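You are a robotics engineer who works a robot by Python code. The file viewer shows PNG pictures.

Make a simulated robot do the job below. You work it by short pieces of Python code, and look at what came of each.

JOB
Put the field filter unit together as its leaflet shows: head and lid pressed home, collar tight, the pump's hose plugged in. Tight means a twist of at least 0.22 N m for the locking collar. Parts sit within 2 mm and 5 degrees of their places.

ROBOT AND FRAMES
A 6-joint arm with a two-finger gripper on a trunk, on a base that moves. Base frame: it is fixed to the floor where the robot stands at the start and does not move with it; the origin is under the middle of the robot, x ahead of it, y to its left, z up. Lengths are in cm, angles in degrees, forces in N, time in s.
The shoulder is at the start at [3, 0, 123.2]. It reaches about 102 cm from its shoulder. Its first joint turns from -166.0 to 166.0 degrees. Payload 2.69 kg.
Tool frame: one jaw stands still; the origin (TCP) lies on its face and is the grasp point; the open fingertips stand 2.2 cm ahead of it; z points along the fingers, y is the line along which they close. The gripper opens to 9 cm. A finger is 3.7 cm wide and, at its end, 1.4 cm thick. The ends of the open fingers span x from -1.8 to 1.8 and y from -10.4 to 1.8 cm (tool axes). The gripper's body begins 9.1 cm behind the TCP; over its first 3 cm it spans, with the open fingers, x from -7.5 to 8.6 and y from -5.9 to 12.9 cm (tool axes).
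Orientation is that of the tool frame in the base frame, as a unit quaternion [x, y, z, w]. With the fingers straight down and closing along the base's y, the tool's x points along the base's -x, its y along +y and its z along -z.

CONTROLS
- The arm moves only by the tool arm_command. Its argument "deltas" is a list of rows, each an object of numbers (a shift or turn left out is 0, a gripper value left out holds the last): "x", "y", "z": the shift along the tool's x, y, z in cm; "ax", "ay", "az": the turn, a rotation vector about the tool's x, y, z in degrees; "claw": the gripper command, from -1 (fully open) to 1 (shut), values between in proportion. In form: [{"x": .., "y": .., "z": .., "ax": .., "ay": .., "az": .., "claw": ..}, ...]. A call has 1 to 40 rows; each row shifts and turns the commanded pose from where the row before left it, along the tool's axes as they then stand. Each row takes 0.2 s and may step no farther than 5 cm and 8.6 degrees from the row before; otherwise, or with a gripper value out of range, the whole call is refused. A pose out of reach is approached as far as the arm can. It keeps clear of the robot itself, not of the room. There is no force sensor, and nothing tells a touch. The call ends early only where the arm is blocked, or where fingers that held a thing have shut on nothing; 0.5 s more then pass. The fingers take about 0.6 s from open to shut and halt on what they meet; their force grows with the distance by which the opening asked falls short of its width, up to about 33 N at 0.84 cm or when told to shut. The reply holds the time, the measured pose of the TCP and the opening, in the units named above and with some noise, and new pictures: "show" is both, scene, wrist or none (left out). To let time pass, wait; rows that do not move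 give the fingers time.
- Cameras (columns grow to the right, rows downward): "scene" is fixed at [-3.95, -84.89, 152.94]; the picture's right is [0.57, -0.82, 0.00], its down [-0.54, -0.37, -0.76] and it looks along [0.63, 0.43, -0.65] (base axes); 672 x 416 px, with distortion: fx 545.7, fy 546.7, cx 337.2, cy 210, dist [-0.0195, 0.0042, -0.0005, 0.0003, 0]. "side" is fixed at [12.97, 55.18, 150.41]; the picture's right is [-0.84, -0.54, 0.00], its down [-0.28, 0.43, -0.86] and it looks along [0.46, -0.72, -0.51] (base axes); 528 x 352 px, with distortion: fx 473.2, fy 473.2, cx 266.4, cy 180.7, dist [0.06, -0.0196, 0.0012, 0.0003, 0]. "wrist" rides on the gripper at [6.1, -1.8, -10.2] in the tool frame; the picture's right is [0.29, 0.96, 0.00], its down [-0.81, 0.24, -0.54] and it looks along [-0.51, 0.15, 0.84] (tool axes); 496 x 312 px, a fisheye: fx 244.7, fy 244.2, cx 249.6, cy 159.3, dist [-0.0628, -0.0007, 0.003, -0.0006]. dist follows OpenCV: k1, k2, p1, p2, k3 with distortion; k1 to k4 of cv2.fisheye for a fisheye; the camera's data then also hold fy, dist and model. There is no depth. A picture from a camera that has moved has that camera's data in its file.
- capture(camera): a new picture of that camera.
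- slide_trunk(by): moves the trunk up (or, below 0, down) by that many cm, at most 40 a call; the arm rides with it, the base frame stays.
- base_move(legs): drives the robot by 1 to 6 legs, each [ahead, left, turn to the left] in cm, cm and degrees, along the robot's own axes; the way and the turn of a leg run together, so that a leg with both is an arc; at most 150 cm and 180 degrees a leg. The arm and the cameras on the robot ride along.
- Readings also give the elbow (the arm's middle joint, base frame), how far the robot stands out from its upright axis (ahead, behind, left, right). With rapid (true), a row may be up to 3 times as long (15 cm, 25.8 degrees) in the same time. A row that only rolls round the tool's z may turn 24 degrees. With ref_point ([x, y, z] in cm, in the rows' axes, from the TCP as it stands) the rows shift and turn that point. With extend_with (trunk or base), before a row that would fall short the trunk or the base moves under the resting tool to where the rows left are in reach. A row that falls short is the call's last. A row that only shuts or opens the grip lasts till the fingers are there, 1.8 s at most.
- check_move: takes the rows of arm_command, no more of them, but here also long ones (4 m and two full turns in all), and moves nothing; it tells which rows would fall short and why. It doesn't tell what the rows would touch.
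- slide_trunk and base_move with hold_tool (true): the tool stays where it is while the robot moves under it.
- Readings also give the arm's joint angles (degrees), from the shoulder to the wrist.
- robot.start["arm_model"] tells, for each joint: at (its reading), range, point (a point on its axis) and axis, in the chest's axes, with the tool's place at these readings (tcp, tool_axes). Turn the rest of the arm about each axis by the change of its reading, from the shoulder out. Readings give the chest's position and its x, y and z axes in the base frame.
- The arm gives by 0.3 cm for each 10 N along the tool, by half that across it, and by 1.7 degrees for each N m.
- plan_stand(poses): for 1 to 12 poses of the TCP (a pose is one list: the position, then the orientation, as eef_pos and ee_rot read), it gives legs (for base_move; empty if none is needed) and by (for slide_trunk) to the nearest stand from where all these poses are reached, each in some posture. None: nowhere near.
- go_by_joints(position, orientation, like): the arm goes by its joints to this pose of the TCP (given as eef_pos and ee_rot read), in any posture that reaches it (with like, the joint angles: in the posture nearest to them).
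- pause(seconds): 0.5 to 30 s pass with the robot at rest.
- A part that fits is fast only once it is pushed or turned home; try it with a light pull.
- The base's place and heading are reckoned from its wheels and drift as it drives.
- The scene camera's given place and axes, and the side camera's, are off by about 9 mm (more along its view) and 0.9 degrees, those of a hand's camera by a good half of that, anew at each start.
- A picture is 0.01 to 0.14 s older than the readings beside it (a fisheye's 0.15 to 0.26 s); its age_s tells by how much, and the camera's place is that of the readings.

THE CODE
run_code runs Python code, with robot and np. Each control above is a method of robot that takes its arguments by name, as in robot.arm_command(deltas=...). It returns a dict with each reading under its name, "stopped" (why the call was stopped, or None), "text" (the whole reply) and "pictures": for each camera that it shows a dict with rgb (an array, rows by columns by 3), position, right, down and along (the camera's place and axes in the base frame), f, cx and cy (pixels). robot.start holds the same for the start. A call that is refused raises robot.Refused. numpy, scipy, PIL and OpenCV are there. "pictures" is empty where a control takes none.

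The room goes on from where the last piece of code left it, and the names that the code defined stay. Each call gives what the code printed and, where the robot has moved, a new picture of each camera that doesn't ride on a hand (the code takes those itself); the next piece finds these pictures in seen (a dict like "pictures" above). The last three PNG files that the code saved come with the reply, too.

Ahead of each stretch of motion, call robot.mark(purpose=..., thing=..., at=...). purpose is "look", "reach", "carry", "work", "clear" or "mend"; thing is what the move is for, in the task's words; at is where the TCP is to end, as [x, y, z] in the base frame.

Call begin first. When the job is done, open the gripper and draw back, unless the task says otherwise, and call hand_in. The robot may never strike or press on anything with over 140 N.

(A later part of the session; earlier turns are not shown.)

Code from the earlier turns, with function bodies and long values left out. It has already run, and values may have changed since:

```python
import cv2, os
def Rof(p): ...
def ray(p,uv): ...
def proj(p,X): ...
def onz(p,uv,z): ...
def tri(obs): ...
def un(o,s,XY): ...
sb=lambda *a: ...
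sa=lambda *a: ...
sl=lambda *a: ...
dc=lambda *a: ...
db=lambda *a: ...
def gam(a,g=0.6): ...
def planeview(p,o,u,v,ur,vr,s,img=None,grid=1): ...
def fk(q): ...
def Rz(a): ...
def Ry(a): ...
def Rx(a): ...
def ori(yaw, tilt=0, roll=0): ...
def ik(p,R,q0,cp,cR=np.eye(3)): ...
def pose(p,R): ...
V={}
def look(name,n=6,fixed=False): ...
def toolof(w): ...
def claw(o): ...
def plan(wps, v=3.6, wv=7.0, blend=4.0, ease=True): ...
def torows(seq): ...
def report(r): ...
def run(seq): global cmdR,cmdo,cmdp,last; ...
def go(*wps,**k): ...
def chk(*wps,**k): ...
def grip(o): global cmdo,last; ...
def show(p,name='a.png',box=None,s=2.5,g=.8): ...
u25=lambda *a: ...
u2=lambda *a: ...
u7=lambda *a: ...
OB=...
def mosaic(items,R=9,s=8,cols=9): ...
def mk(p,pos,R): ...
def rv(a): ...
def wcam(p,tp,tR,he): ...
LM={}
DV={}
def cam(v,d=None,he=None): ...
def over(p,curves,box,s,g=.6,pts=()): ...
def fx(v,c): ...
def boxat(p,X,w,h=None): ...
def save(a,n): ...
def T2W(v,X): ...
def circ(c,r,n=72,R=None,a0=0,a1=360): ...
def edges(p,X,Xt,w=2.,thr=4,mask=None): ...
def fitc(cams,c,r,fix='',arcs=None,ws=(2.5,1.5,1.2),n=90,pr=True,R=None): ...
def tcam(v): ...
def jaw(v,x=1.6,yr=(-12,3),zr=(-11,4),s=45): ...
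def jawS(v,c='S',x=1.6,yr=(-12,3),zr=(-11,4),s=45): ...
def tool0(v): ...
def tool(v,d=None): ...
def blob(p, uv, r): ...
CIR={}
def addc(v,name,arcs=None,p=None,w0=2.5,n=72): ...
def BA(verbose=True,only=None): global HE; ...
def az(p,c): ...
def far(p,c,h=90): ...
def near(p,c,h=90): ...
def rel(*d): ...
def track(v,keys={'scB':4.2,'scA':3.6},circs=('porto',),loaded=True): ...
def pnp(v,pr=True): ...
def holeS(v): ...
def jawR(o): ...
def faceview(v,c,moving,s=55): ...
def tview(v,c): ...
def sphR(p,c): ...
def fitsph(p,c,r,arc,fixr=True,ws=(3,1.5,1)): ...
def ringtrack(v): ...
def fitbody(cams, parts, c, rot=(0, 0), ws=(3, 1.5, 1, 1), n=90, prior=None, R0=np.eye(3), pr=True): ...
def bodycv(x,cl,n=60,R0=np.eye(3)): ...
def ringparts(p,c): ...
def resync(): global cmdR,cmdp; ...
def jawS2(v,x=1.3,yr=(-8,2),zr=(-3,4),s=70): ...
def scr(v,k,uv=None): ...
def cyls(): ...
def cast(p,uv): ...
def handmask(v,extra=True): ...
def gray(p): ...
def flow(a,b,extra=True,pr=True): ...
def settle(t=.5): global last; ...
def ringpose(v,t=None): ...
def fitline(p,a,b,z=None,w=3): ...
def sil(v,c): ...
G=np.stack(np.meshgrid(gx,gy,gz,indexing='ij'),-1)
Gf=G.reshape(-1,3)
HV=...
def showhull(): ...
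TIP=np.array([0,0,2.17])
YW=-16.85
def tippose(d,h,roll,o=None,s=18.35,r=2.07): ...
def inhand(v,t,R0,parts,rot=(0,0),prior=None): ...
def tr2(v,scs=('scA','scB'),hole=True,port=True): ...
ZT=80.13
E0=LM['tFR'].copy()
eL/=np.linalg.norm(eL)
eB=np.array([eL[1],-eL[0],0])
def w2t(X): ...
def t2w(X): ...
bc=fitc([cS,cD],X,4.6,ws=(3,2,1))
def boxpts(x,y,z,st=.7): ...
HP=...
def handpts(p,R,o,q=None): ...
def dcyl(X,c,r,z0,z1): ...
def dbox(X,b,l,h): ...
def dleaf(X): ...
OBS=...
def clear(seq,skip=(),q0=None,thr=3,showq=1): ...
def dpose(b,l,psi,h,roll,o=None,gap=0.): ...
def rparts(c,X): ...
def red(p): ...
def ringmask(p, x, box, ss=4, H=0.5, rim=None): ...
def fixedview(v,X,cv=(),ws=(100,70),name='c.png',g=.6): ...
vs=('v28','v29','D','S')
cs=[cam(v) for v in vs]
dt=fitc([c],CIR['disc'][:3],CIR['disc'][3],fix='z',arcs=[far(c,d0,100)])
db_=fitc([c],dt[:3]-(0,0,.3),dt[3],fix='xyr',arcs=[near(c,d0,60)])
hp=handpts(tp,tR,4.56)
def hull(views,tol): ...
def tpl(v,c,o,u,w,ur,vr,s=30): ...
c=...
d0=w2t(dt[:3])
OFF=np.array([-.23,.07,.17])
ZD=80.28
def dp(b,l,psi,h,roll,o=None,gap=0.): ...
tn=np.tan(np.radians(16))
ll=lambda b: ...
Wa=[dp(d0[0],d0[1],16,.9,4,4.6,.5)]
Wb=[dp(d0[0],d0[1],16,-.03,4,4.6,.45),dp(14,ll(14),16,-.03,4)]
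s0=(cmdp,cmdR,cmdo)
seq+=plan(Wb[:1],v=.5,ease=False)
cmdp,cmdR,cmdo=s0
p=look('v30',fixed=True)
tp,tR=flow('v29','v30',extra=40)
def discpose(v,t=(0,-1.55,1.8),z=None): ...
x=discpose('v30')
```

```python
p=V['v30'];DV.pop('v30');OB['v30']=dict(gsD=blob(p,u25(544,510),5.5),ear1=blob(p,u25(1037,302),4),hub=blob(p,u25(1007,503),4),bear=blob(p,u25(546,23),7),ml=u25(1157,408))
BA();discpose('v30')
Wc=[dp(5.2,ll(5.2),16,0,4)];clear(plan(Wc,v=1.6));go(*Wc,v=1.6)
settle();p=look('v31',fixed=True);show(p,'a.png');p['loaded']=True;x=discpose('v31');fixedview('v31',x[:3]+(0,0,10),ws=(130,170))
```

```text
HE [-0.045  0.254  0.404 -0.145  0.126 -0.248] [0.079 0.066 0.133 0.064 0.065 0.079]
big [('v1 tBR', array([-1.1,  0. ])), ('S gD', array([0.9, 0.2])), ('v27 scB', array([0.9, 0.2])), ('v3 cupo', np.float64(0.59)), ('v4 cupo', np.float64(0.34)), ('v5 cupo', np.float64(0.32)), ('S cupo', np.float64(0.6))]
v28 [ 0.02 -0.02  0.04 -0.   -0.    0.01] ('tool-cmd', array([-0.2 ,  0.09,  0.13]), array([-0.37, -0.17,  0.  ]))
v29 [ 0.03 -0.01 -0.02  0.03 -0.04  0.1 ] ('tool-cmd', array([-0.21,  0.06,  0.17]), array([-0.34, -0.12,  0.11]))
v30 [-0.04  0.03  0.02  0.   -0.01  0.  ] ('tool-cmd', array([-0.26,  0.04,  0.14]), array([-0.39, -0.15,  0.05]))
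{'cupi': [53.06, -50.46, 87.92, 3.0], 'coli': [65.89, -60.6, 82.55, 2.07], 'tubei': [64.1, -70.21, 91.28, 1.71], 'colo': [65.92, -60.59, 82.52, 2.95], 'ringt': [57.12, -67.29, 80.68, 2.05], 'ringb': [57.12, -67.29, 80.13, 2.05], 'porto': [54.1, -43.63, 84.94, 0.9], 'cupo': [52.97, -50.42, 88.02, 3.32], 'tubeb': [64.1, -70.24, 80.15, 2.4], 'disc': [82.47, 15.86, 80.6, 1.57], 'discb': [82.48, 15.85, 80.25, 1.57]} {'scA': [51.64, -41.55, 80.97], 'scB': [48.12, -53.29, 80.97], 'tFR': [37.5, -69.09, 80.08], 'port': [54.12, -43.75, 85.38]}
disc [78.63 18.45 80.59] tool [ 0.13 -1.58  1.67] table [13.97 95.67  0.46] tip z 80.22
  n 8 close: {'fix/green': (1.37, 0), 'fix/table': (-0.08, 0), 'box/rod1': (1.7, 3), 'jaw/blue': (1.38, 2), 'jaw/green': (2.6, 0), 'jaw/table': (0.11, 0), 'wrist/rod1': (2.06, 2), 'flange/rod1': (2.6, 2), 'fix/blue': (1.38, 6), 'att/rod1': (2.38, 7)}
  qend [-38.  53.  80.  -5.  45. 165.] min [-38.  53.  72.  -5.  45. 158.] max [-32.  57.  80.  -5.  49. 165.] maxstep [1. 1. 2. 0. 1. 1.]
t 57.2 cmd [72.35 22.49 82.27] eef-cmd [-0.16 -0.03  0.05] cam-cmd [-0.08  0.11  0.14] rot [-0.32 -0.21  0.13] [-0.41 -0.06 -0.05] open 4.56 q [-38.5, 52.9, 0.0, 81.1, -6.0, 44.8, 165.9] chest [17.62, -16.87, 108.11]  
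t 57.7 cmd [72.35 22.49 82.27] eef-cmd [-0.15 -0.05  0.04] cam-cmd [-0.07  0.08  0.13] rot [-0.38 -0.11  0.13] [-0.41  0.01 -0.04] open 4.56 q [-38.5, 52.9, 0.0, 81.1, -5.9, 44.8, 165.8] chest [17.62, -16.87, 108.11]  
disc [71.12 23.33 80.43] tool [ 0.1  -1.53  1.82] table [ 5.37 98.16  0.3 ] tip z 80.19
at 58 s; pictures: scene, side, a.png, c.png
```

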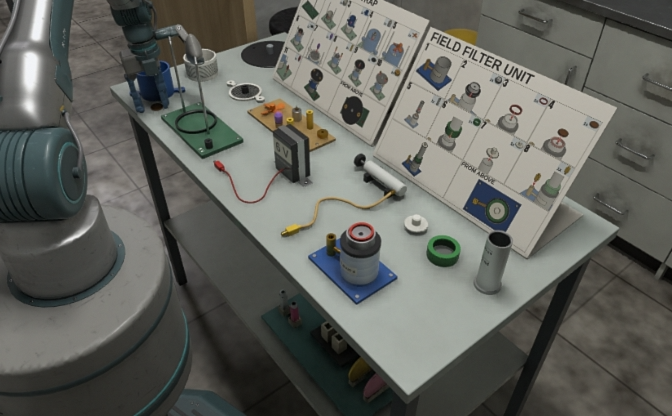

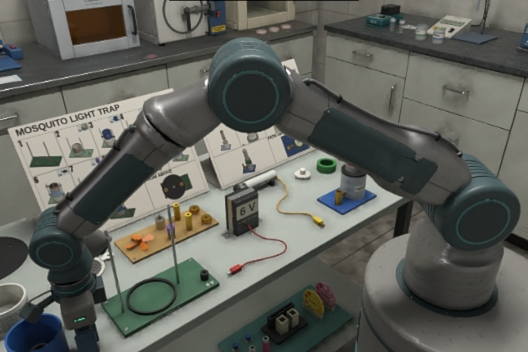

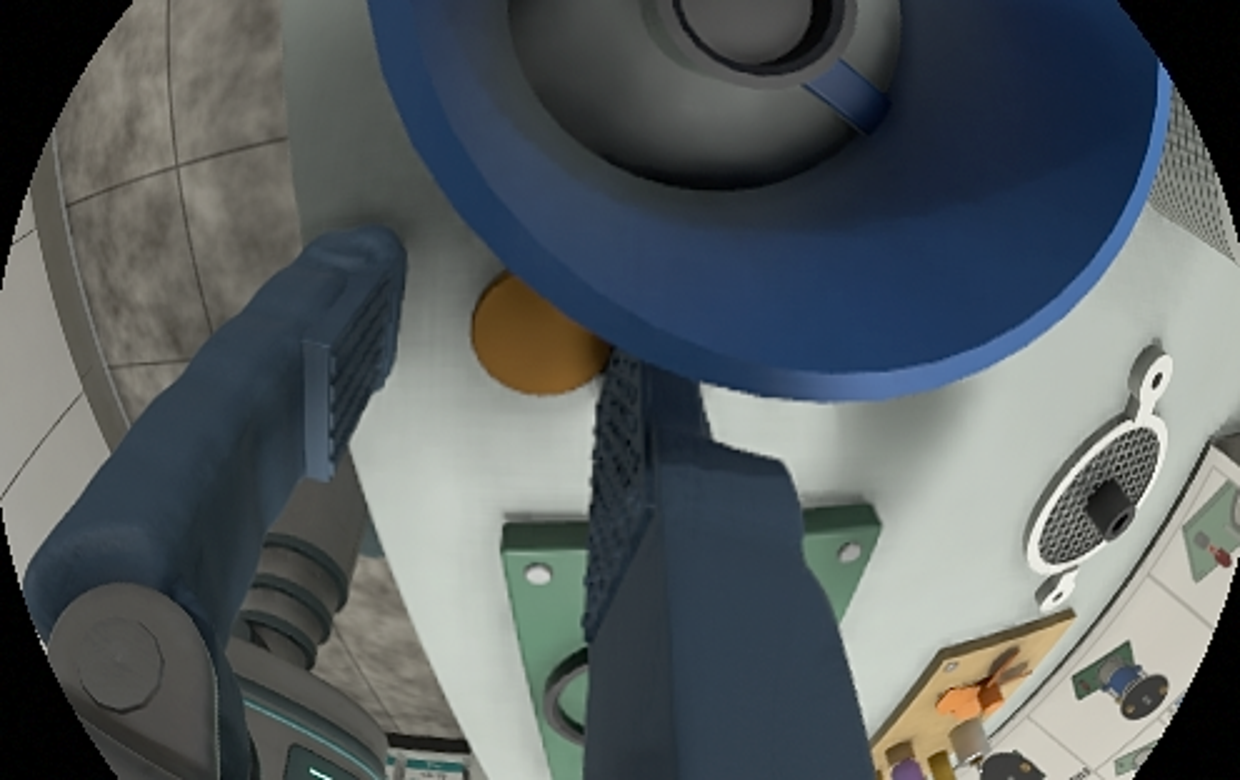

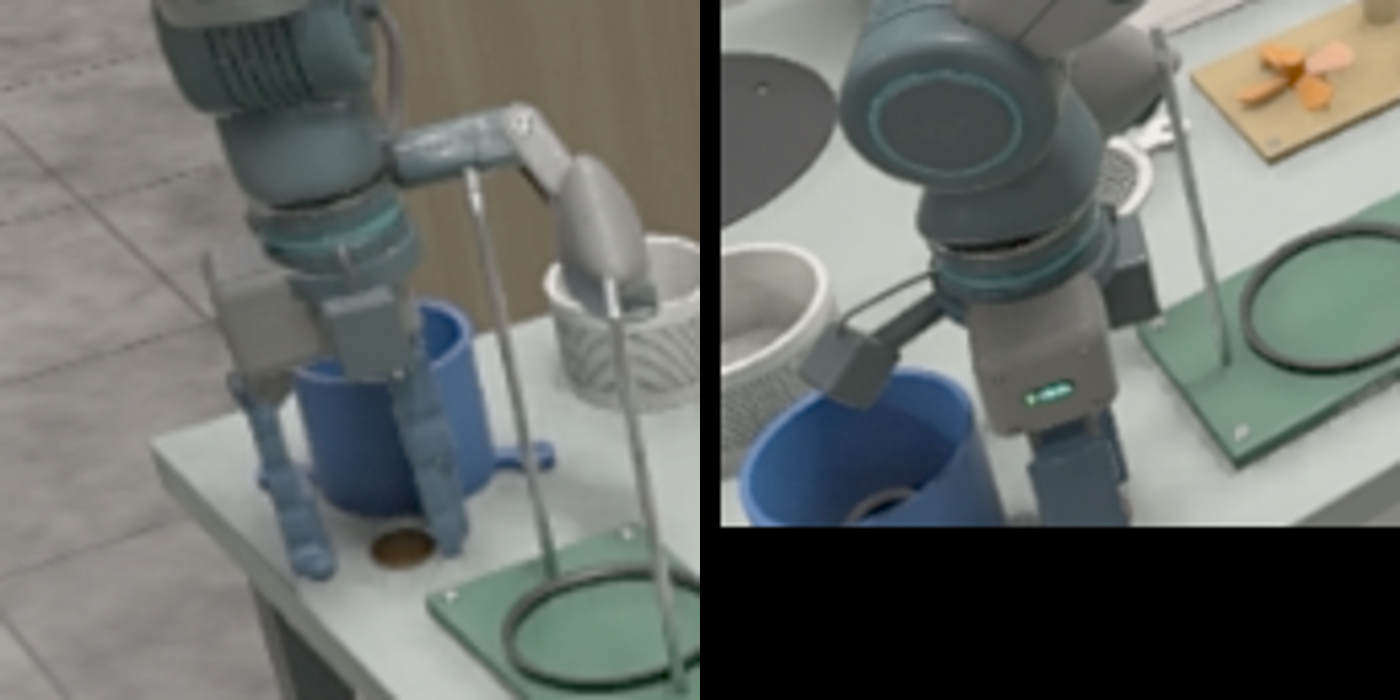

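```python
p=V['v31'];OB['v31']=dict(gsD=blob(p,u25(849,552),4),gsA=blob(p,u25(538,574),4.8),ear1=blob(p,u25(1157,381),2.6),ml=u25(1211,439),gA=u25(503,549))
BA(False);tp,tR=tool('v31');print(tp-cmdp,DV['v31'],w2t(LM['gsA']),w2t(LM['rod1']))
c=cam('v31');X=fitline(c,t2w((0,86,0)),t2w((0,95,0)),ZD-.05);print('edge b',np.median(w2t(X)[:,0]));X=fitline(cam('v28'),t2w((0,92,0)),t2w((0,104,0)),ZD-.05);print('edge b',np.median(w2t(X)[:,0]))
x=fitc([c],tp+tR@(.1,-1.56,1.7),1.575,fix='zr',arcs=[far(c,tp+tR@(.1,-1.56,1.7),80)]);print(w2t(x[:3]))
bc=fitc([c,cam('v28'),cam('v30'),cam('S'),cam('D')],bc[:3],4.35,ws=(4,2,1));print(w2t(bc[:3]));OBS['blue']=lambda X:dcyl(X,bc,bc[3],80,87.4)
OFF=tp-cmdp
for Wd in ([dp(4.2,98.4,13,0,4),dp(3.0,98.5,-4,0,5),dp(1.2,98.25,-12,.02,15.2,3.7)],[dp(3.8,98.5,12,0,4),dp(2.7,98.55,-6,0,5),dp(1.2,98.3,-13,.02,15.2,3.7)]):
    clear(plan(Wd,v=.4,wv=2,blend=.2))
save(over(c,[circ(bc[:3],bc[3],100)],(0,0,496,312),2.5),'a.png')
```

```text
[-0.102 -0.029  0.128] [ 0.006 -0.042  0.045 -0.022 -0.03  -0.076] [ 4.87  91.423  1.321] [ 9.405 90.053 20.627]
edge b 0.0771772801663933
edge b 0.11617361986534758
fit [71.17  23.366 80.59   1.575] mad 0.19 n [34]
[ 5.404 98.206  0.46 ]
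fit [76.311 29.021 87.552  4.059] mad 0.37 n [40, 27, 2, 85, 60]
[  8.687 105.108   7.422]
  n 20 close: {'fix/blue': (0.99, 11), 'fix/table': (-0.04, 0), 'att/rod1': (1.29, 17), 'jaw/table': (0.14, 0)}
  qend [-45.  48.  93. -24.  31. 160.] min [-45.  48.  80. -24.  31. 149.] max [-39.  53.  93.  -5.  45. 165.] maxstep [1. 1. 2. 3. 2. 2.]
  n 21 close: {'fix/blue': (1.03, 12), 'fix/table': (-0.04, 0), 'att/rod1': (1.53, 19), 'jaw/table': (0.14, 0)}
  qend [-45.  48.  93. -23.  30. 159.] min [-45.  48.  81. -23.  30. 147.] max [-39.  53.  93.  -5.  45. 165.] maxstep [1. 1. 2. 3. 2. 2.]
at 58 s; pictures: a.png
```

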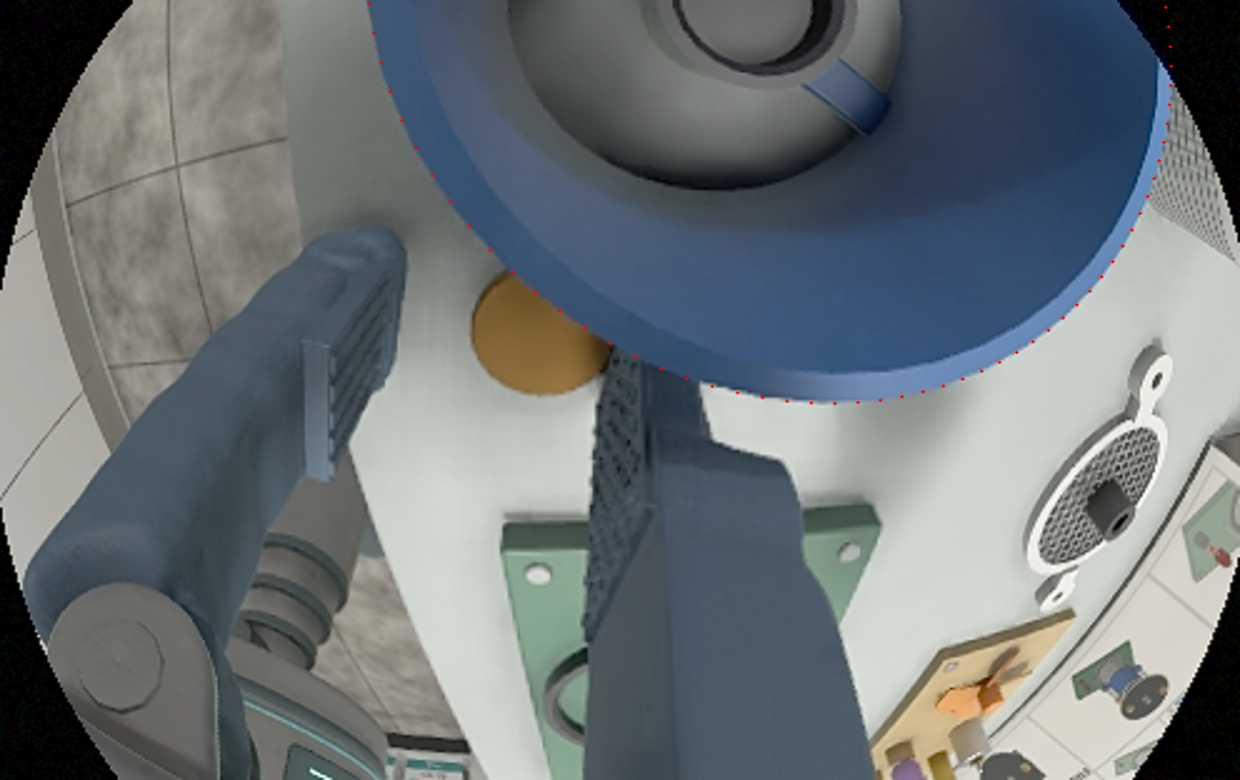

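```python
Wd=[dp(3.8,98.55,12,-.04,4),dp(2.7,98.6,-6,-.04,5),dp(1.35,98.35,-13,-.03,15.2,3.7)]
go(*Wd,v=.9,wv=5,blend=.2)
settle();p=look('v32',fixed=True);show(p,'a.png');p['loaded']=True;x=discpose('v32',(.1,-1.5,1.4));fixedview('v32',x[:3]+(0,0,10),ws=(130,170));show(p,'b.png',(120,70,290,190),8)
```

```text
t 60.2 cmd [68.41 24.64 82.22] eef-cmd [-0.17 -0.04  0.04] cam-cmd [-0.28 -0.02  0.26] rot [-0.06 -0.   -0.  ] [ 0.04 -0.   -0.1 ] open 3.83 q [-45.1, 47.8, 0.0, 94.1, -23.5, 29.9, 159.0] chest [17.58, -16.84, 108.11]  
t 60.7 cmd [68.41 24.64 82.22] eef-cmd [-0.17 -0.07  0.03] cam-cmd [-0.28 -0.03  0.24] rot [0.02 0.07 0.01] [ 0.07  0.06 -0.15] open 3.83 q [-45.1, 47.8, 0.0, 94.1, -23.3, 29.9, 158.9] chest [17.58, -16.85, 108.11]  
disc [67.14 25.05 80.59] tool [ 0.39 -1.5   1.42] table [ 1.06 98.65  0.46] tip z 80.26
at 61 s; pictures: scene, side, a.png, c.png, b.png
```

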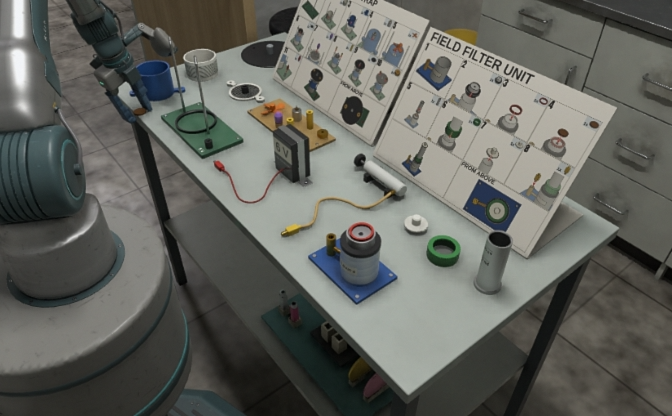

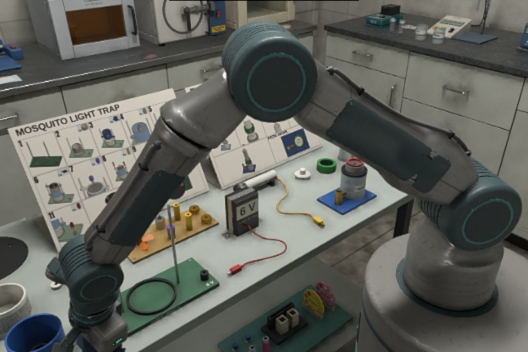

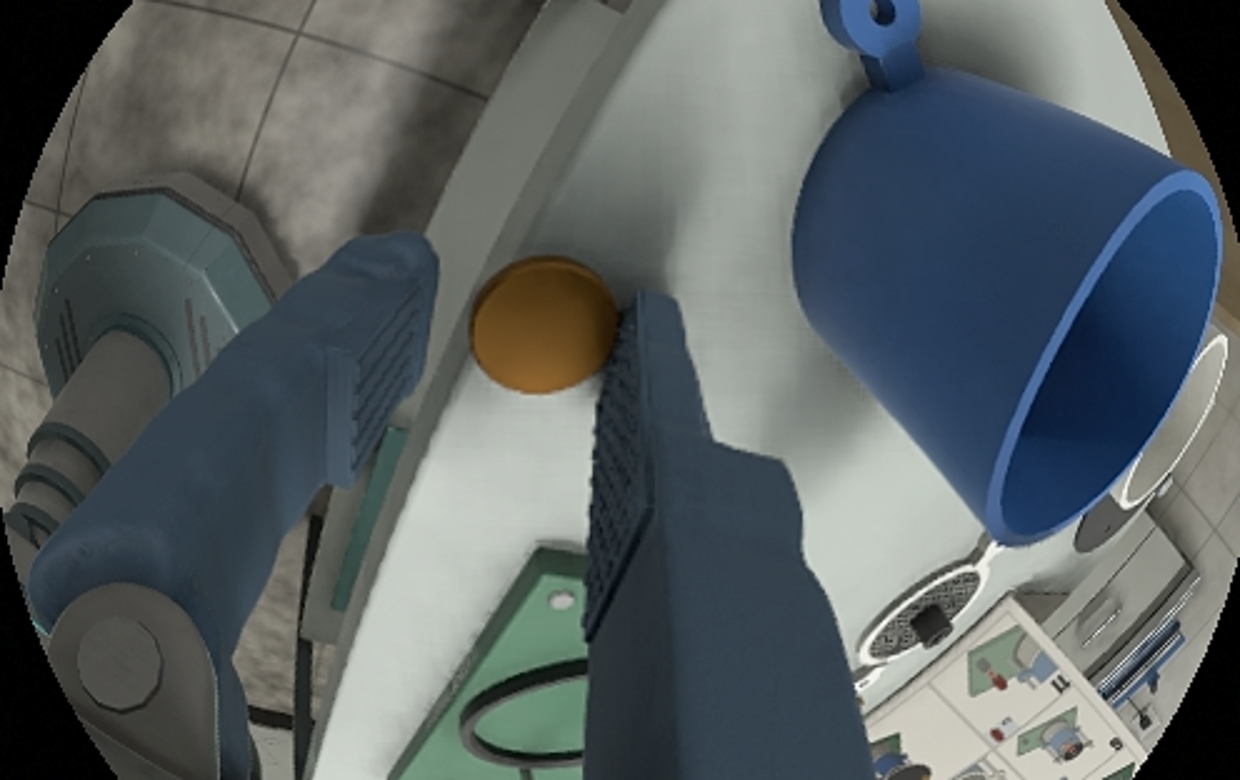

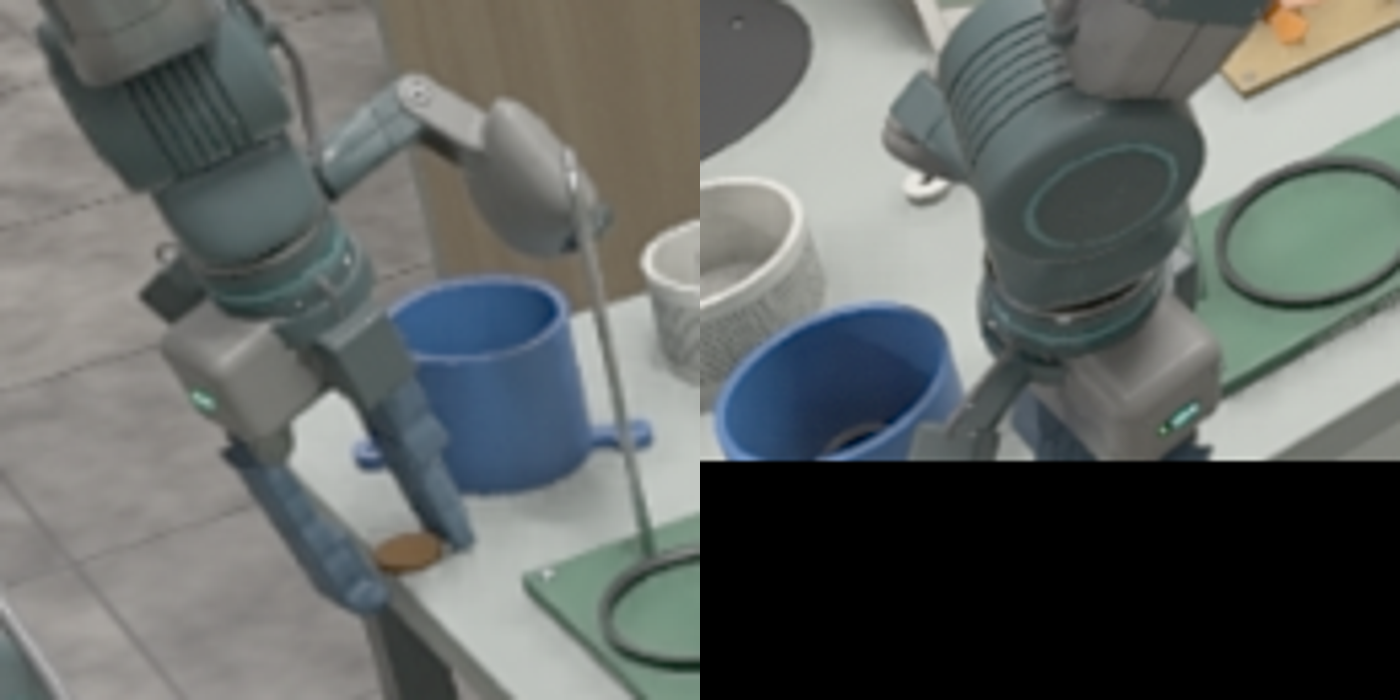

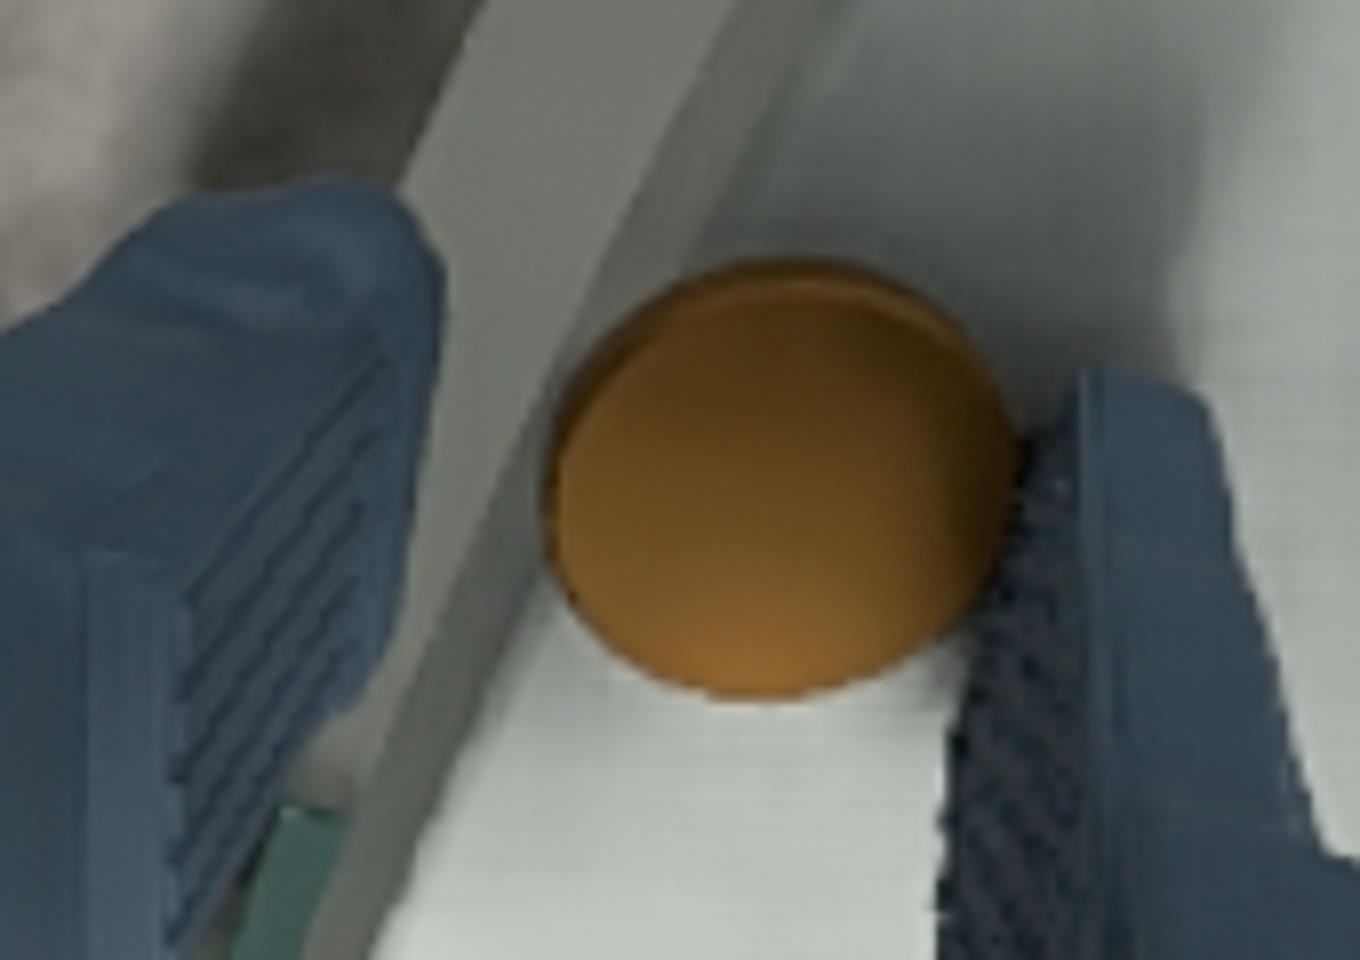

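```python
robot.mark(purpose='reach',thing='brown filter disc',at=list(cmdp))
grip(2.65);settle()
p=look('v33',fixed=True);DV['v32']=np.zeros(6);flow('v32','v33',40);print(tool('v32')[0]);x=discpose('v33',(.39,-1.5,1.4));show(p,'b.png',(120,70,290,190),8);fixedview('v33',x[:3],ws=(40,170))
```

```text
t 61.2 cmd [68.41 24.64 82.22] eef-cmd [-0.29  0.06 -0.04] cam-cmd [-0.28 -0.03  0.01] rot [-0.03  0.16 -0.16] [ 0.    0.16 -0.14] open 2.94 q [-45.1, 48.0, 0.0, 94.0, -23.2, 30.0, 158.8] chest [17.57, -16.85, 108.11]  
t 61.7 cmd [68.41 24.64 82.22] eef-cmd [-0.26  0.03  0.  ] cam-cmd [-0.27 -0.01  0.13] rot [-0.01  0.32 -0.32] [ 0.01  0.29 -0.27] open 2.94 q [-45.0, 48.0, 0.0, 93.9, -22.9, 30.2, 158.5] chest [17.69, -16.83, 108.17]  
v32 -> v33 n 370 mad 0.12 tool [68.19 24.62 82.29] -cmd [-0.22 -0.02  0.08] [-0.04  0.24 -0.13] d [ 0.04 -0.03  0.01 -0.04 -0.06  0.17]
[68.187 24.589 82.353]
disc [67.18 25.04 80.62] tool [ 0.35 -1.43  1.35] table [ 1.1  98.65  0.49] tip z 80.19
at 62 s; pictures: scene, side, b.png, c.png
```

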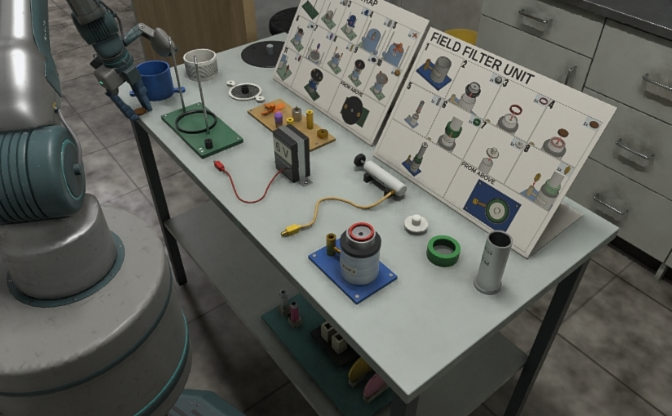

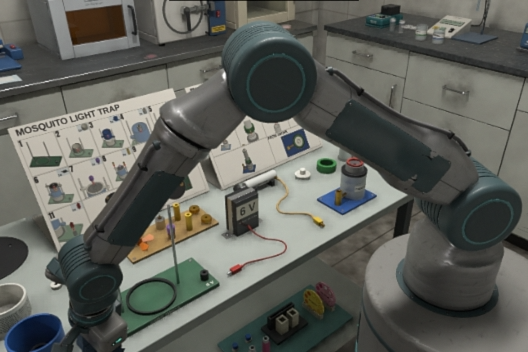

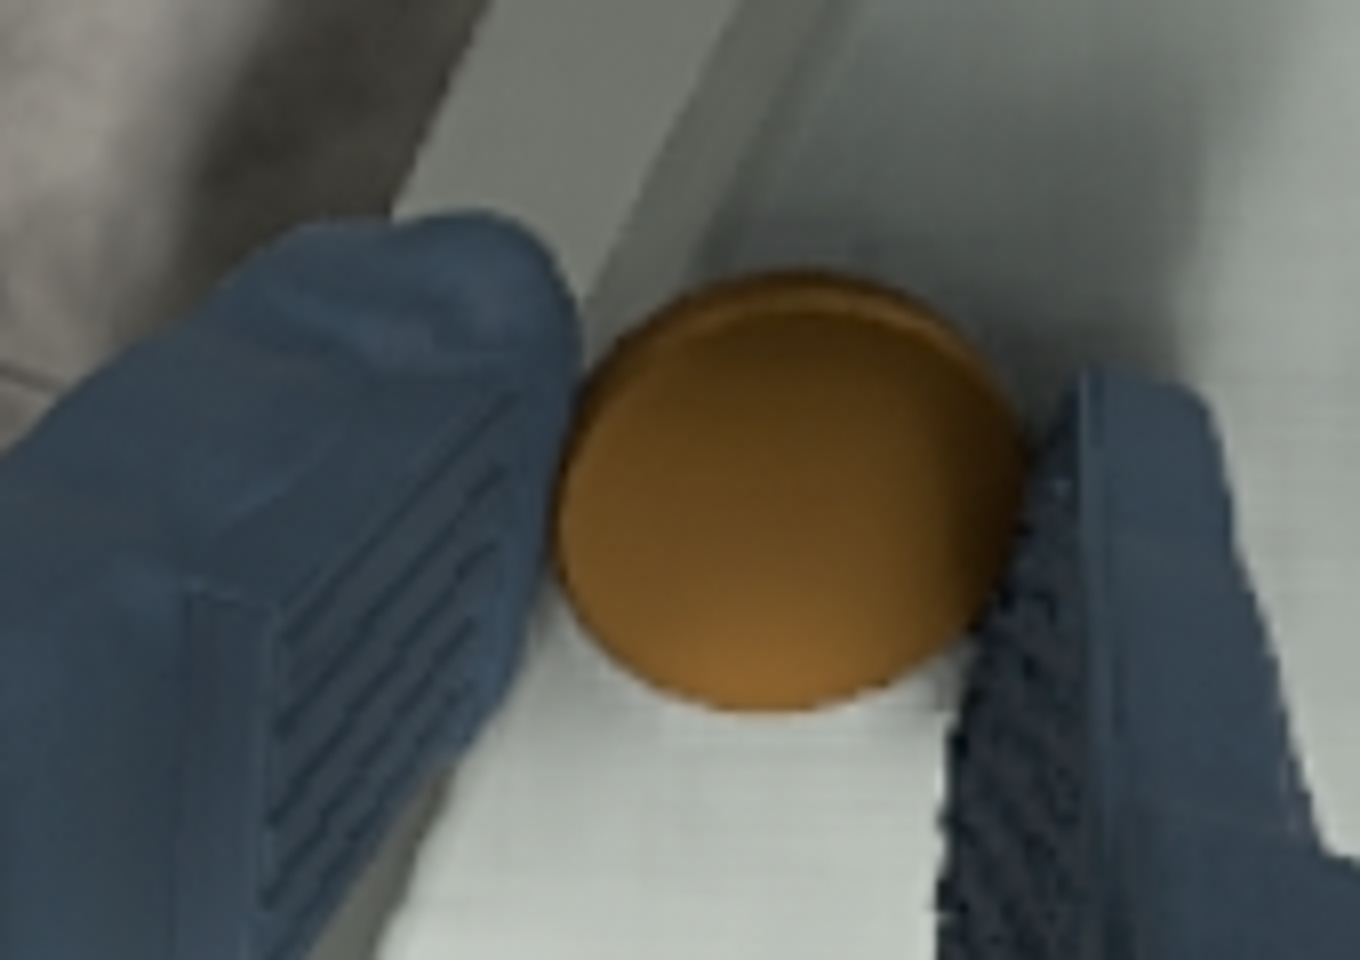

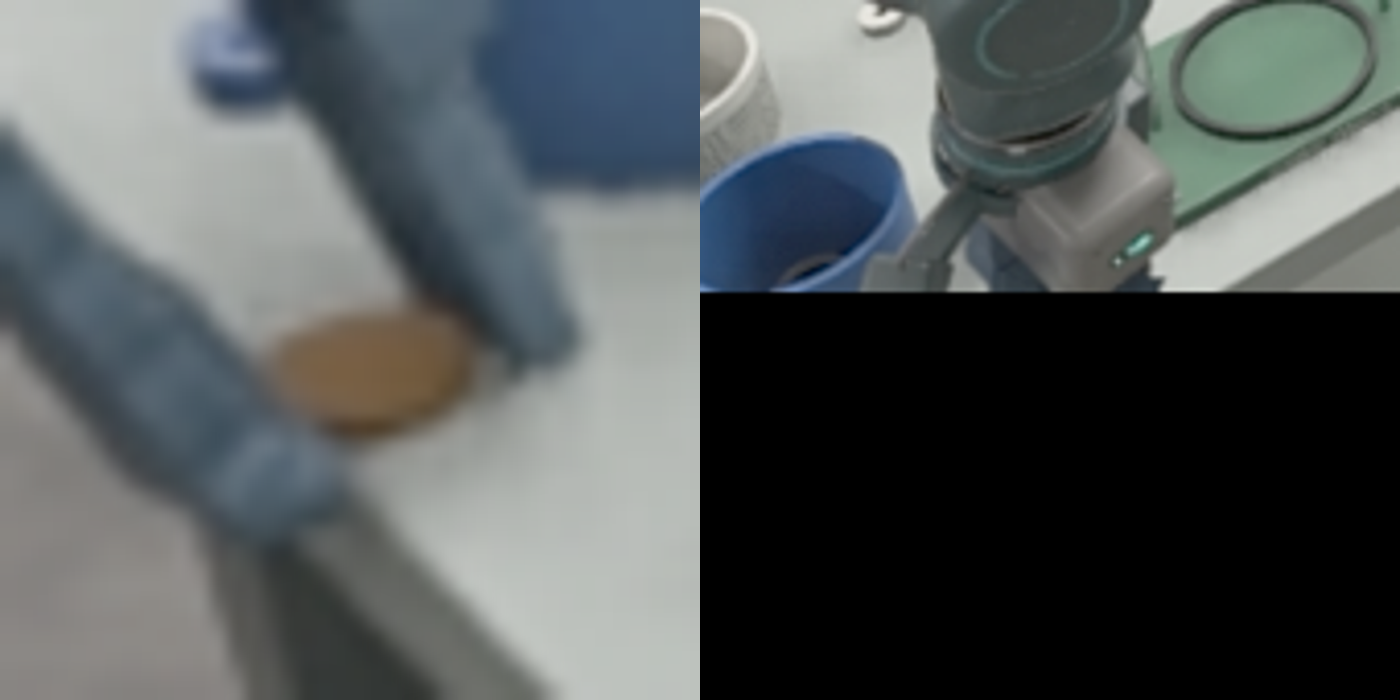

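```python
robot.mark(purpose='carry',thing='brown filter disc',at=[53.6,-49.3,93.2])
We=[(rel(0,0,1.0),),(cmdp+eB*1.3+(0,0,1.8),)];clear(plan(We,v=.8,blend=.3));go(*We,v=.8,blend=.3)
settle();p=look('v34',fixed=True);p['loaded']=True;x=discpose('v34',(.35,-1.43,1.35));show(p,'b.png',(120,70,290,190),8)
R0d=tool('v33')[1].T@ori(0)@np.diag([-1,1,-1]);R0d=ori(0,0,-15.3).T
DP=[(1.575,0,(-85,80)),(1.575,-.3,(100,250))]
for v in('v33','v34'): inhand(v,(.35,-1.43,1.35),R0d,DP,prior=(2,3,4));inhand(v,(.35,-1.43,1.35),R0d,DP)
```

```text
n 5 close: {'fix/blue': (1.84, 4), 'fix/table': (0.3, 0), 'att/rod1': (1.59, 1), 'jaw/table': (0.18, 0)}
  qend [-44.  47.  92. -22.  32. 156.] min [-45.  47.  92. -23.  31. 156.] max [-44.  48.  93. -22.  32. 158.] maxstep [0. 1. 1. 1. 1. 1.]
t 63.2 cmd [69.66 24.27 84.02] eef-cmd [-0.21  0.15  0.12] cam-cmd [-0.17  0.1   0.09] rot [-0.03  0.16 -0.16] [ 0.02  0.15 -0.15] open 2.94 q [-44.0, 46.7, 0.0, 92.7, -21.4, 32.1, 155.6] chest [17.73, -16.85, 108.17]  
t 63.7 cmd [69.66 24.27 84.02] eef-cmd [-0.29  0.02  0.05] cam-cmd [-0.25  0.07  0.1 ] rot [-0.11  0.24 -0.17] [-0.03  0.21 -0.09] open 2.94 q [-44.0, 46.8, 0.0, 92.5, -21.4, 32.2, 155.6] chest [17.72, -16.85, 108.17]  
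disc [68.39 24.73 82.43] tool [ 0.35 -1.42  1.35] table [ 2.35 98.71  2.3 ] tip z 82.0
body [ 0.35 -1.43  1.35  0.    0.  ] mad 0.13 68
body [ 0.32 -1.44  1.4  -0.49 -0.99] mad 0.12 69
body [ 0.35 -1.42  1.35  0.    0.  ] mad 0.13 64
body [ 0.34 -1.42  1.38  0.11 -0.63] mad 0.13 65
at 64 s; pictures: scene, side, b.png
```

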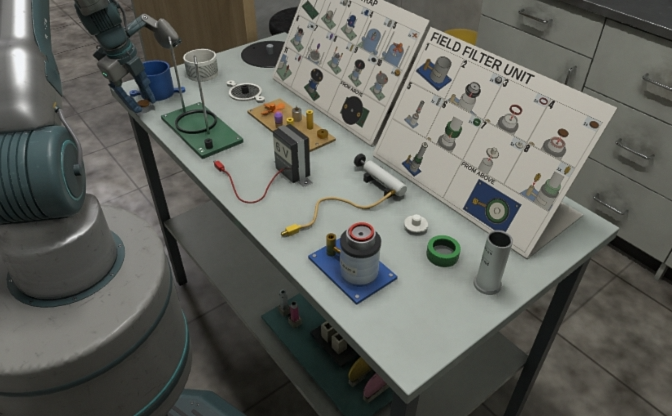

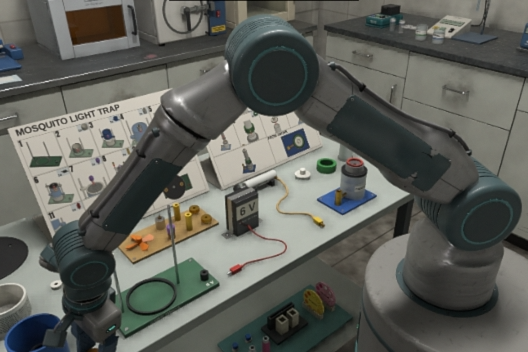

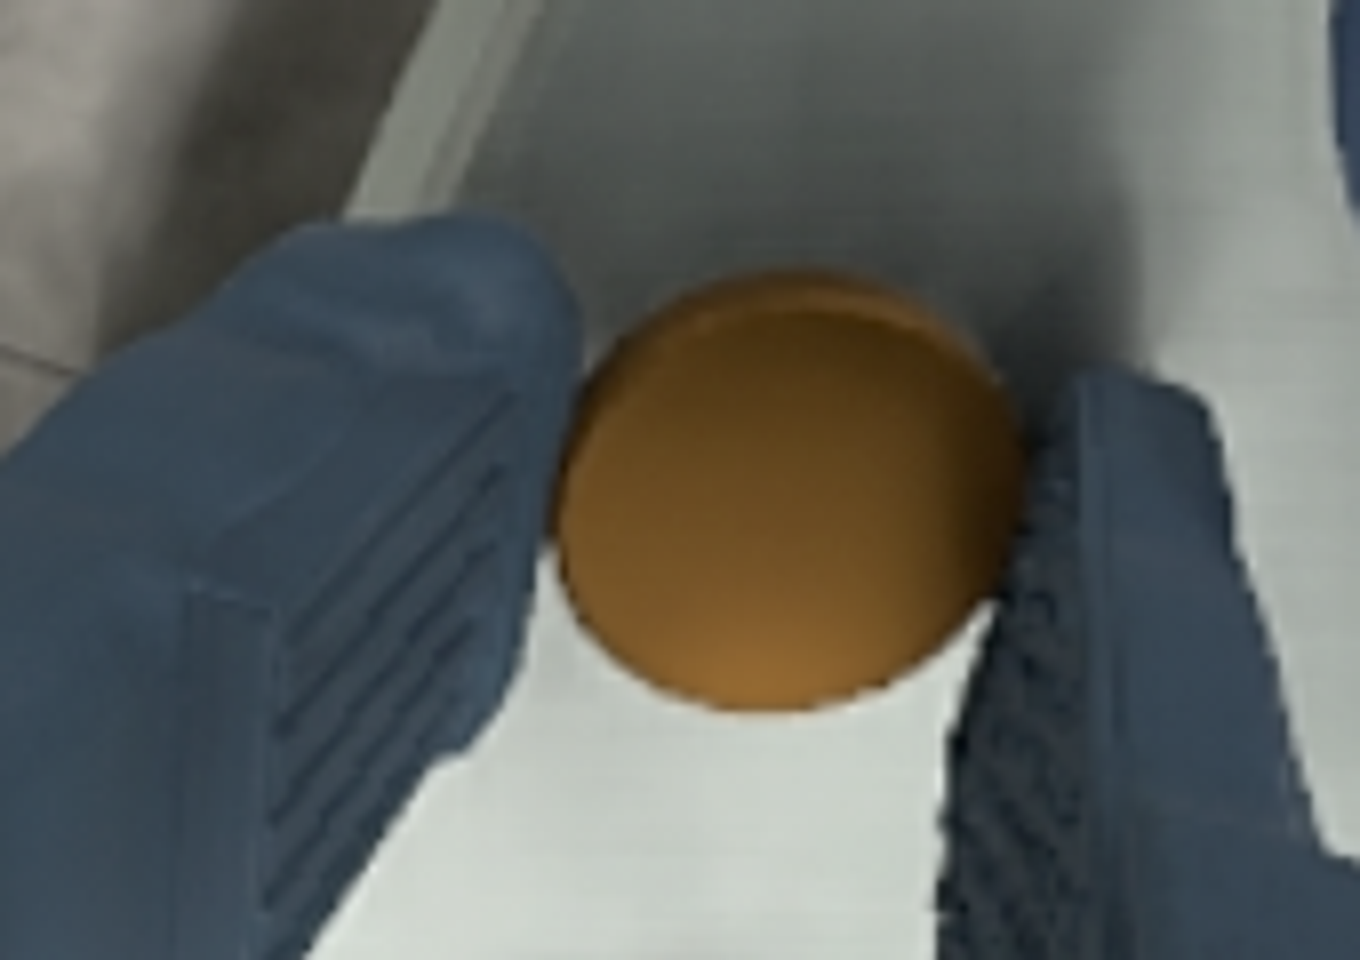

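```python
AX_=LM['hole'].copy();RC_=AX_+(.11,-.05,.5);discT=np.array([.35,-1.42,1.36]);nD=R0d[:,2]
Rp=ori(YW,0,-9.5);t=RC_-Rp@(discT-nD*.3);t[2]=91.45-(Rp@TIP)[2];t-=(-.11,.05,.15)
T0=w2t(cmdp);print(T0)
Wf=[(t2w((T0[0],T0[1],16)),),(t2w((T0[0]+.3,72,16)),),(t2w((8,50,16)),ori(-55,0,-13)),(t+(0,0,2.2),Rp),(t,)]
kw=dict(v=4.2,wv=7,blend=3.5);clear(plan(Wf,**kw))
```

```text
[ 3.696 98.628  3.886]
  n 23 close: {'fix/blue': (1.84, 0), 'att/rod1': (1.94, 0), 'jaw/boss': (0.4, 22), 'fix/boss': (0.37, 22), 'fix/cup': (2.37, 22), 'jaw/cup': (2.4, 22)}
  qend [ 49.  26. 114.  11.  46. -40.] min [-44.   9.  91. -20.  21. -40.] max [ 49.  45. 136.  21.  48. 154.] maxstep [ 8.  4.  7. 10.  4. 23.]
at 64 s; pictures: none, as the robot has not moved
```

```python
go(*Wf,**kw)
settle();p=look('v35',fixed=True);show(p,'b.png',(120,60,300,200),7);tp,tR=tr2('v35',hole=False)
x=inhand('v35',discT,R0d,DP,prior=(2,3,4));print('disc bottom',tp+tR@(x[:3]-nD*.3)-AX_,'tip',tp+tR@TIP)
c=cam('v35');save(over(c,[circ(RC_,2.05),circ(RC_,1.7),circ(AX_+(0,0,.28),2.47),circ(AX_-(0,0,1.55),3.5)],(120,50,300,200),7),'a.png')
fixedview('v35',AX_,[circ(tp+tR@x[:3],1.57,40,tR@R0d),circ(RC_,2.05,40)],ws=(50,36))
```

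```text
t 69.3 cmd [ 53.96 -49.56  93.44] eef-cmd [ 0.    0.12 -0.07] cam-cmd [ 0.02 -0.01  0.11] rot [-0.02 -0.19 -0.24] [-0.12 -0.23 -0.15] open 2.94 q [48.4, 25.6, 0.0, 114.3, 11.6, 45.3, -39.7] chest [17.42, -17.31, 108.23]  
t 69.8 cmd [ 53.96 -49.56  93.44] eef-cmd [-0.01  0.1  -0.07] cam-cmd [ 0.02 -0.03  0.11] rot [-0.02 -0.19 -0.24] [-0.1  -0.24 -0.15] open 2.94 q [48.5, 25.6, 0.0, 114.3, 11.6, 45.3, -39.7] chest [17.42, -17.32, 108.23]  
v35 tool [ 53.99 -49.56  93.53] -cmd [0.03 0.   0.09] [-0.05 -0.2  -0.2 ] d [ 0.03 -0.03  0.07  0.01  0.02 -0.01] maxres 1.6
body [ 0.34 -1.44  1.36  0.    0.  ] mad 0.13 66
disc bottom [ 0.256 -0.116  1.279] tip [ 54.1   -49.217  91.388]
at 70 s; pictures: scene, side, b.png, a.png, c.png
```

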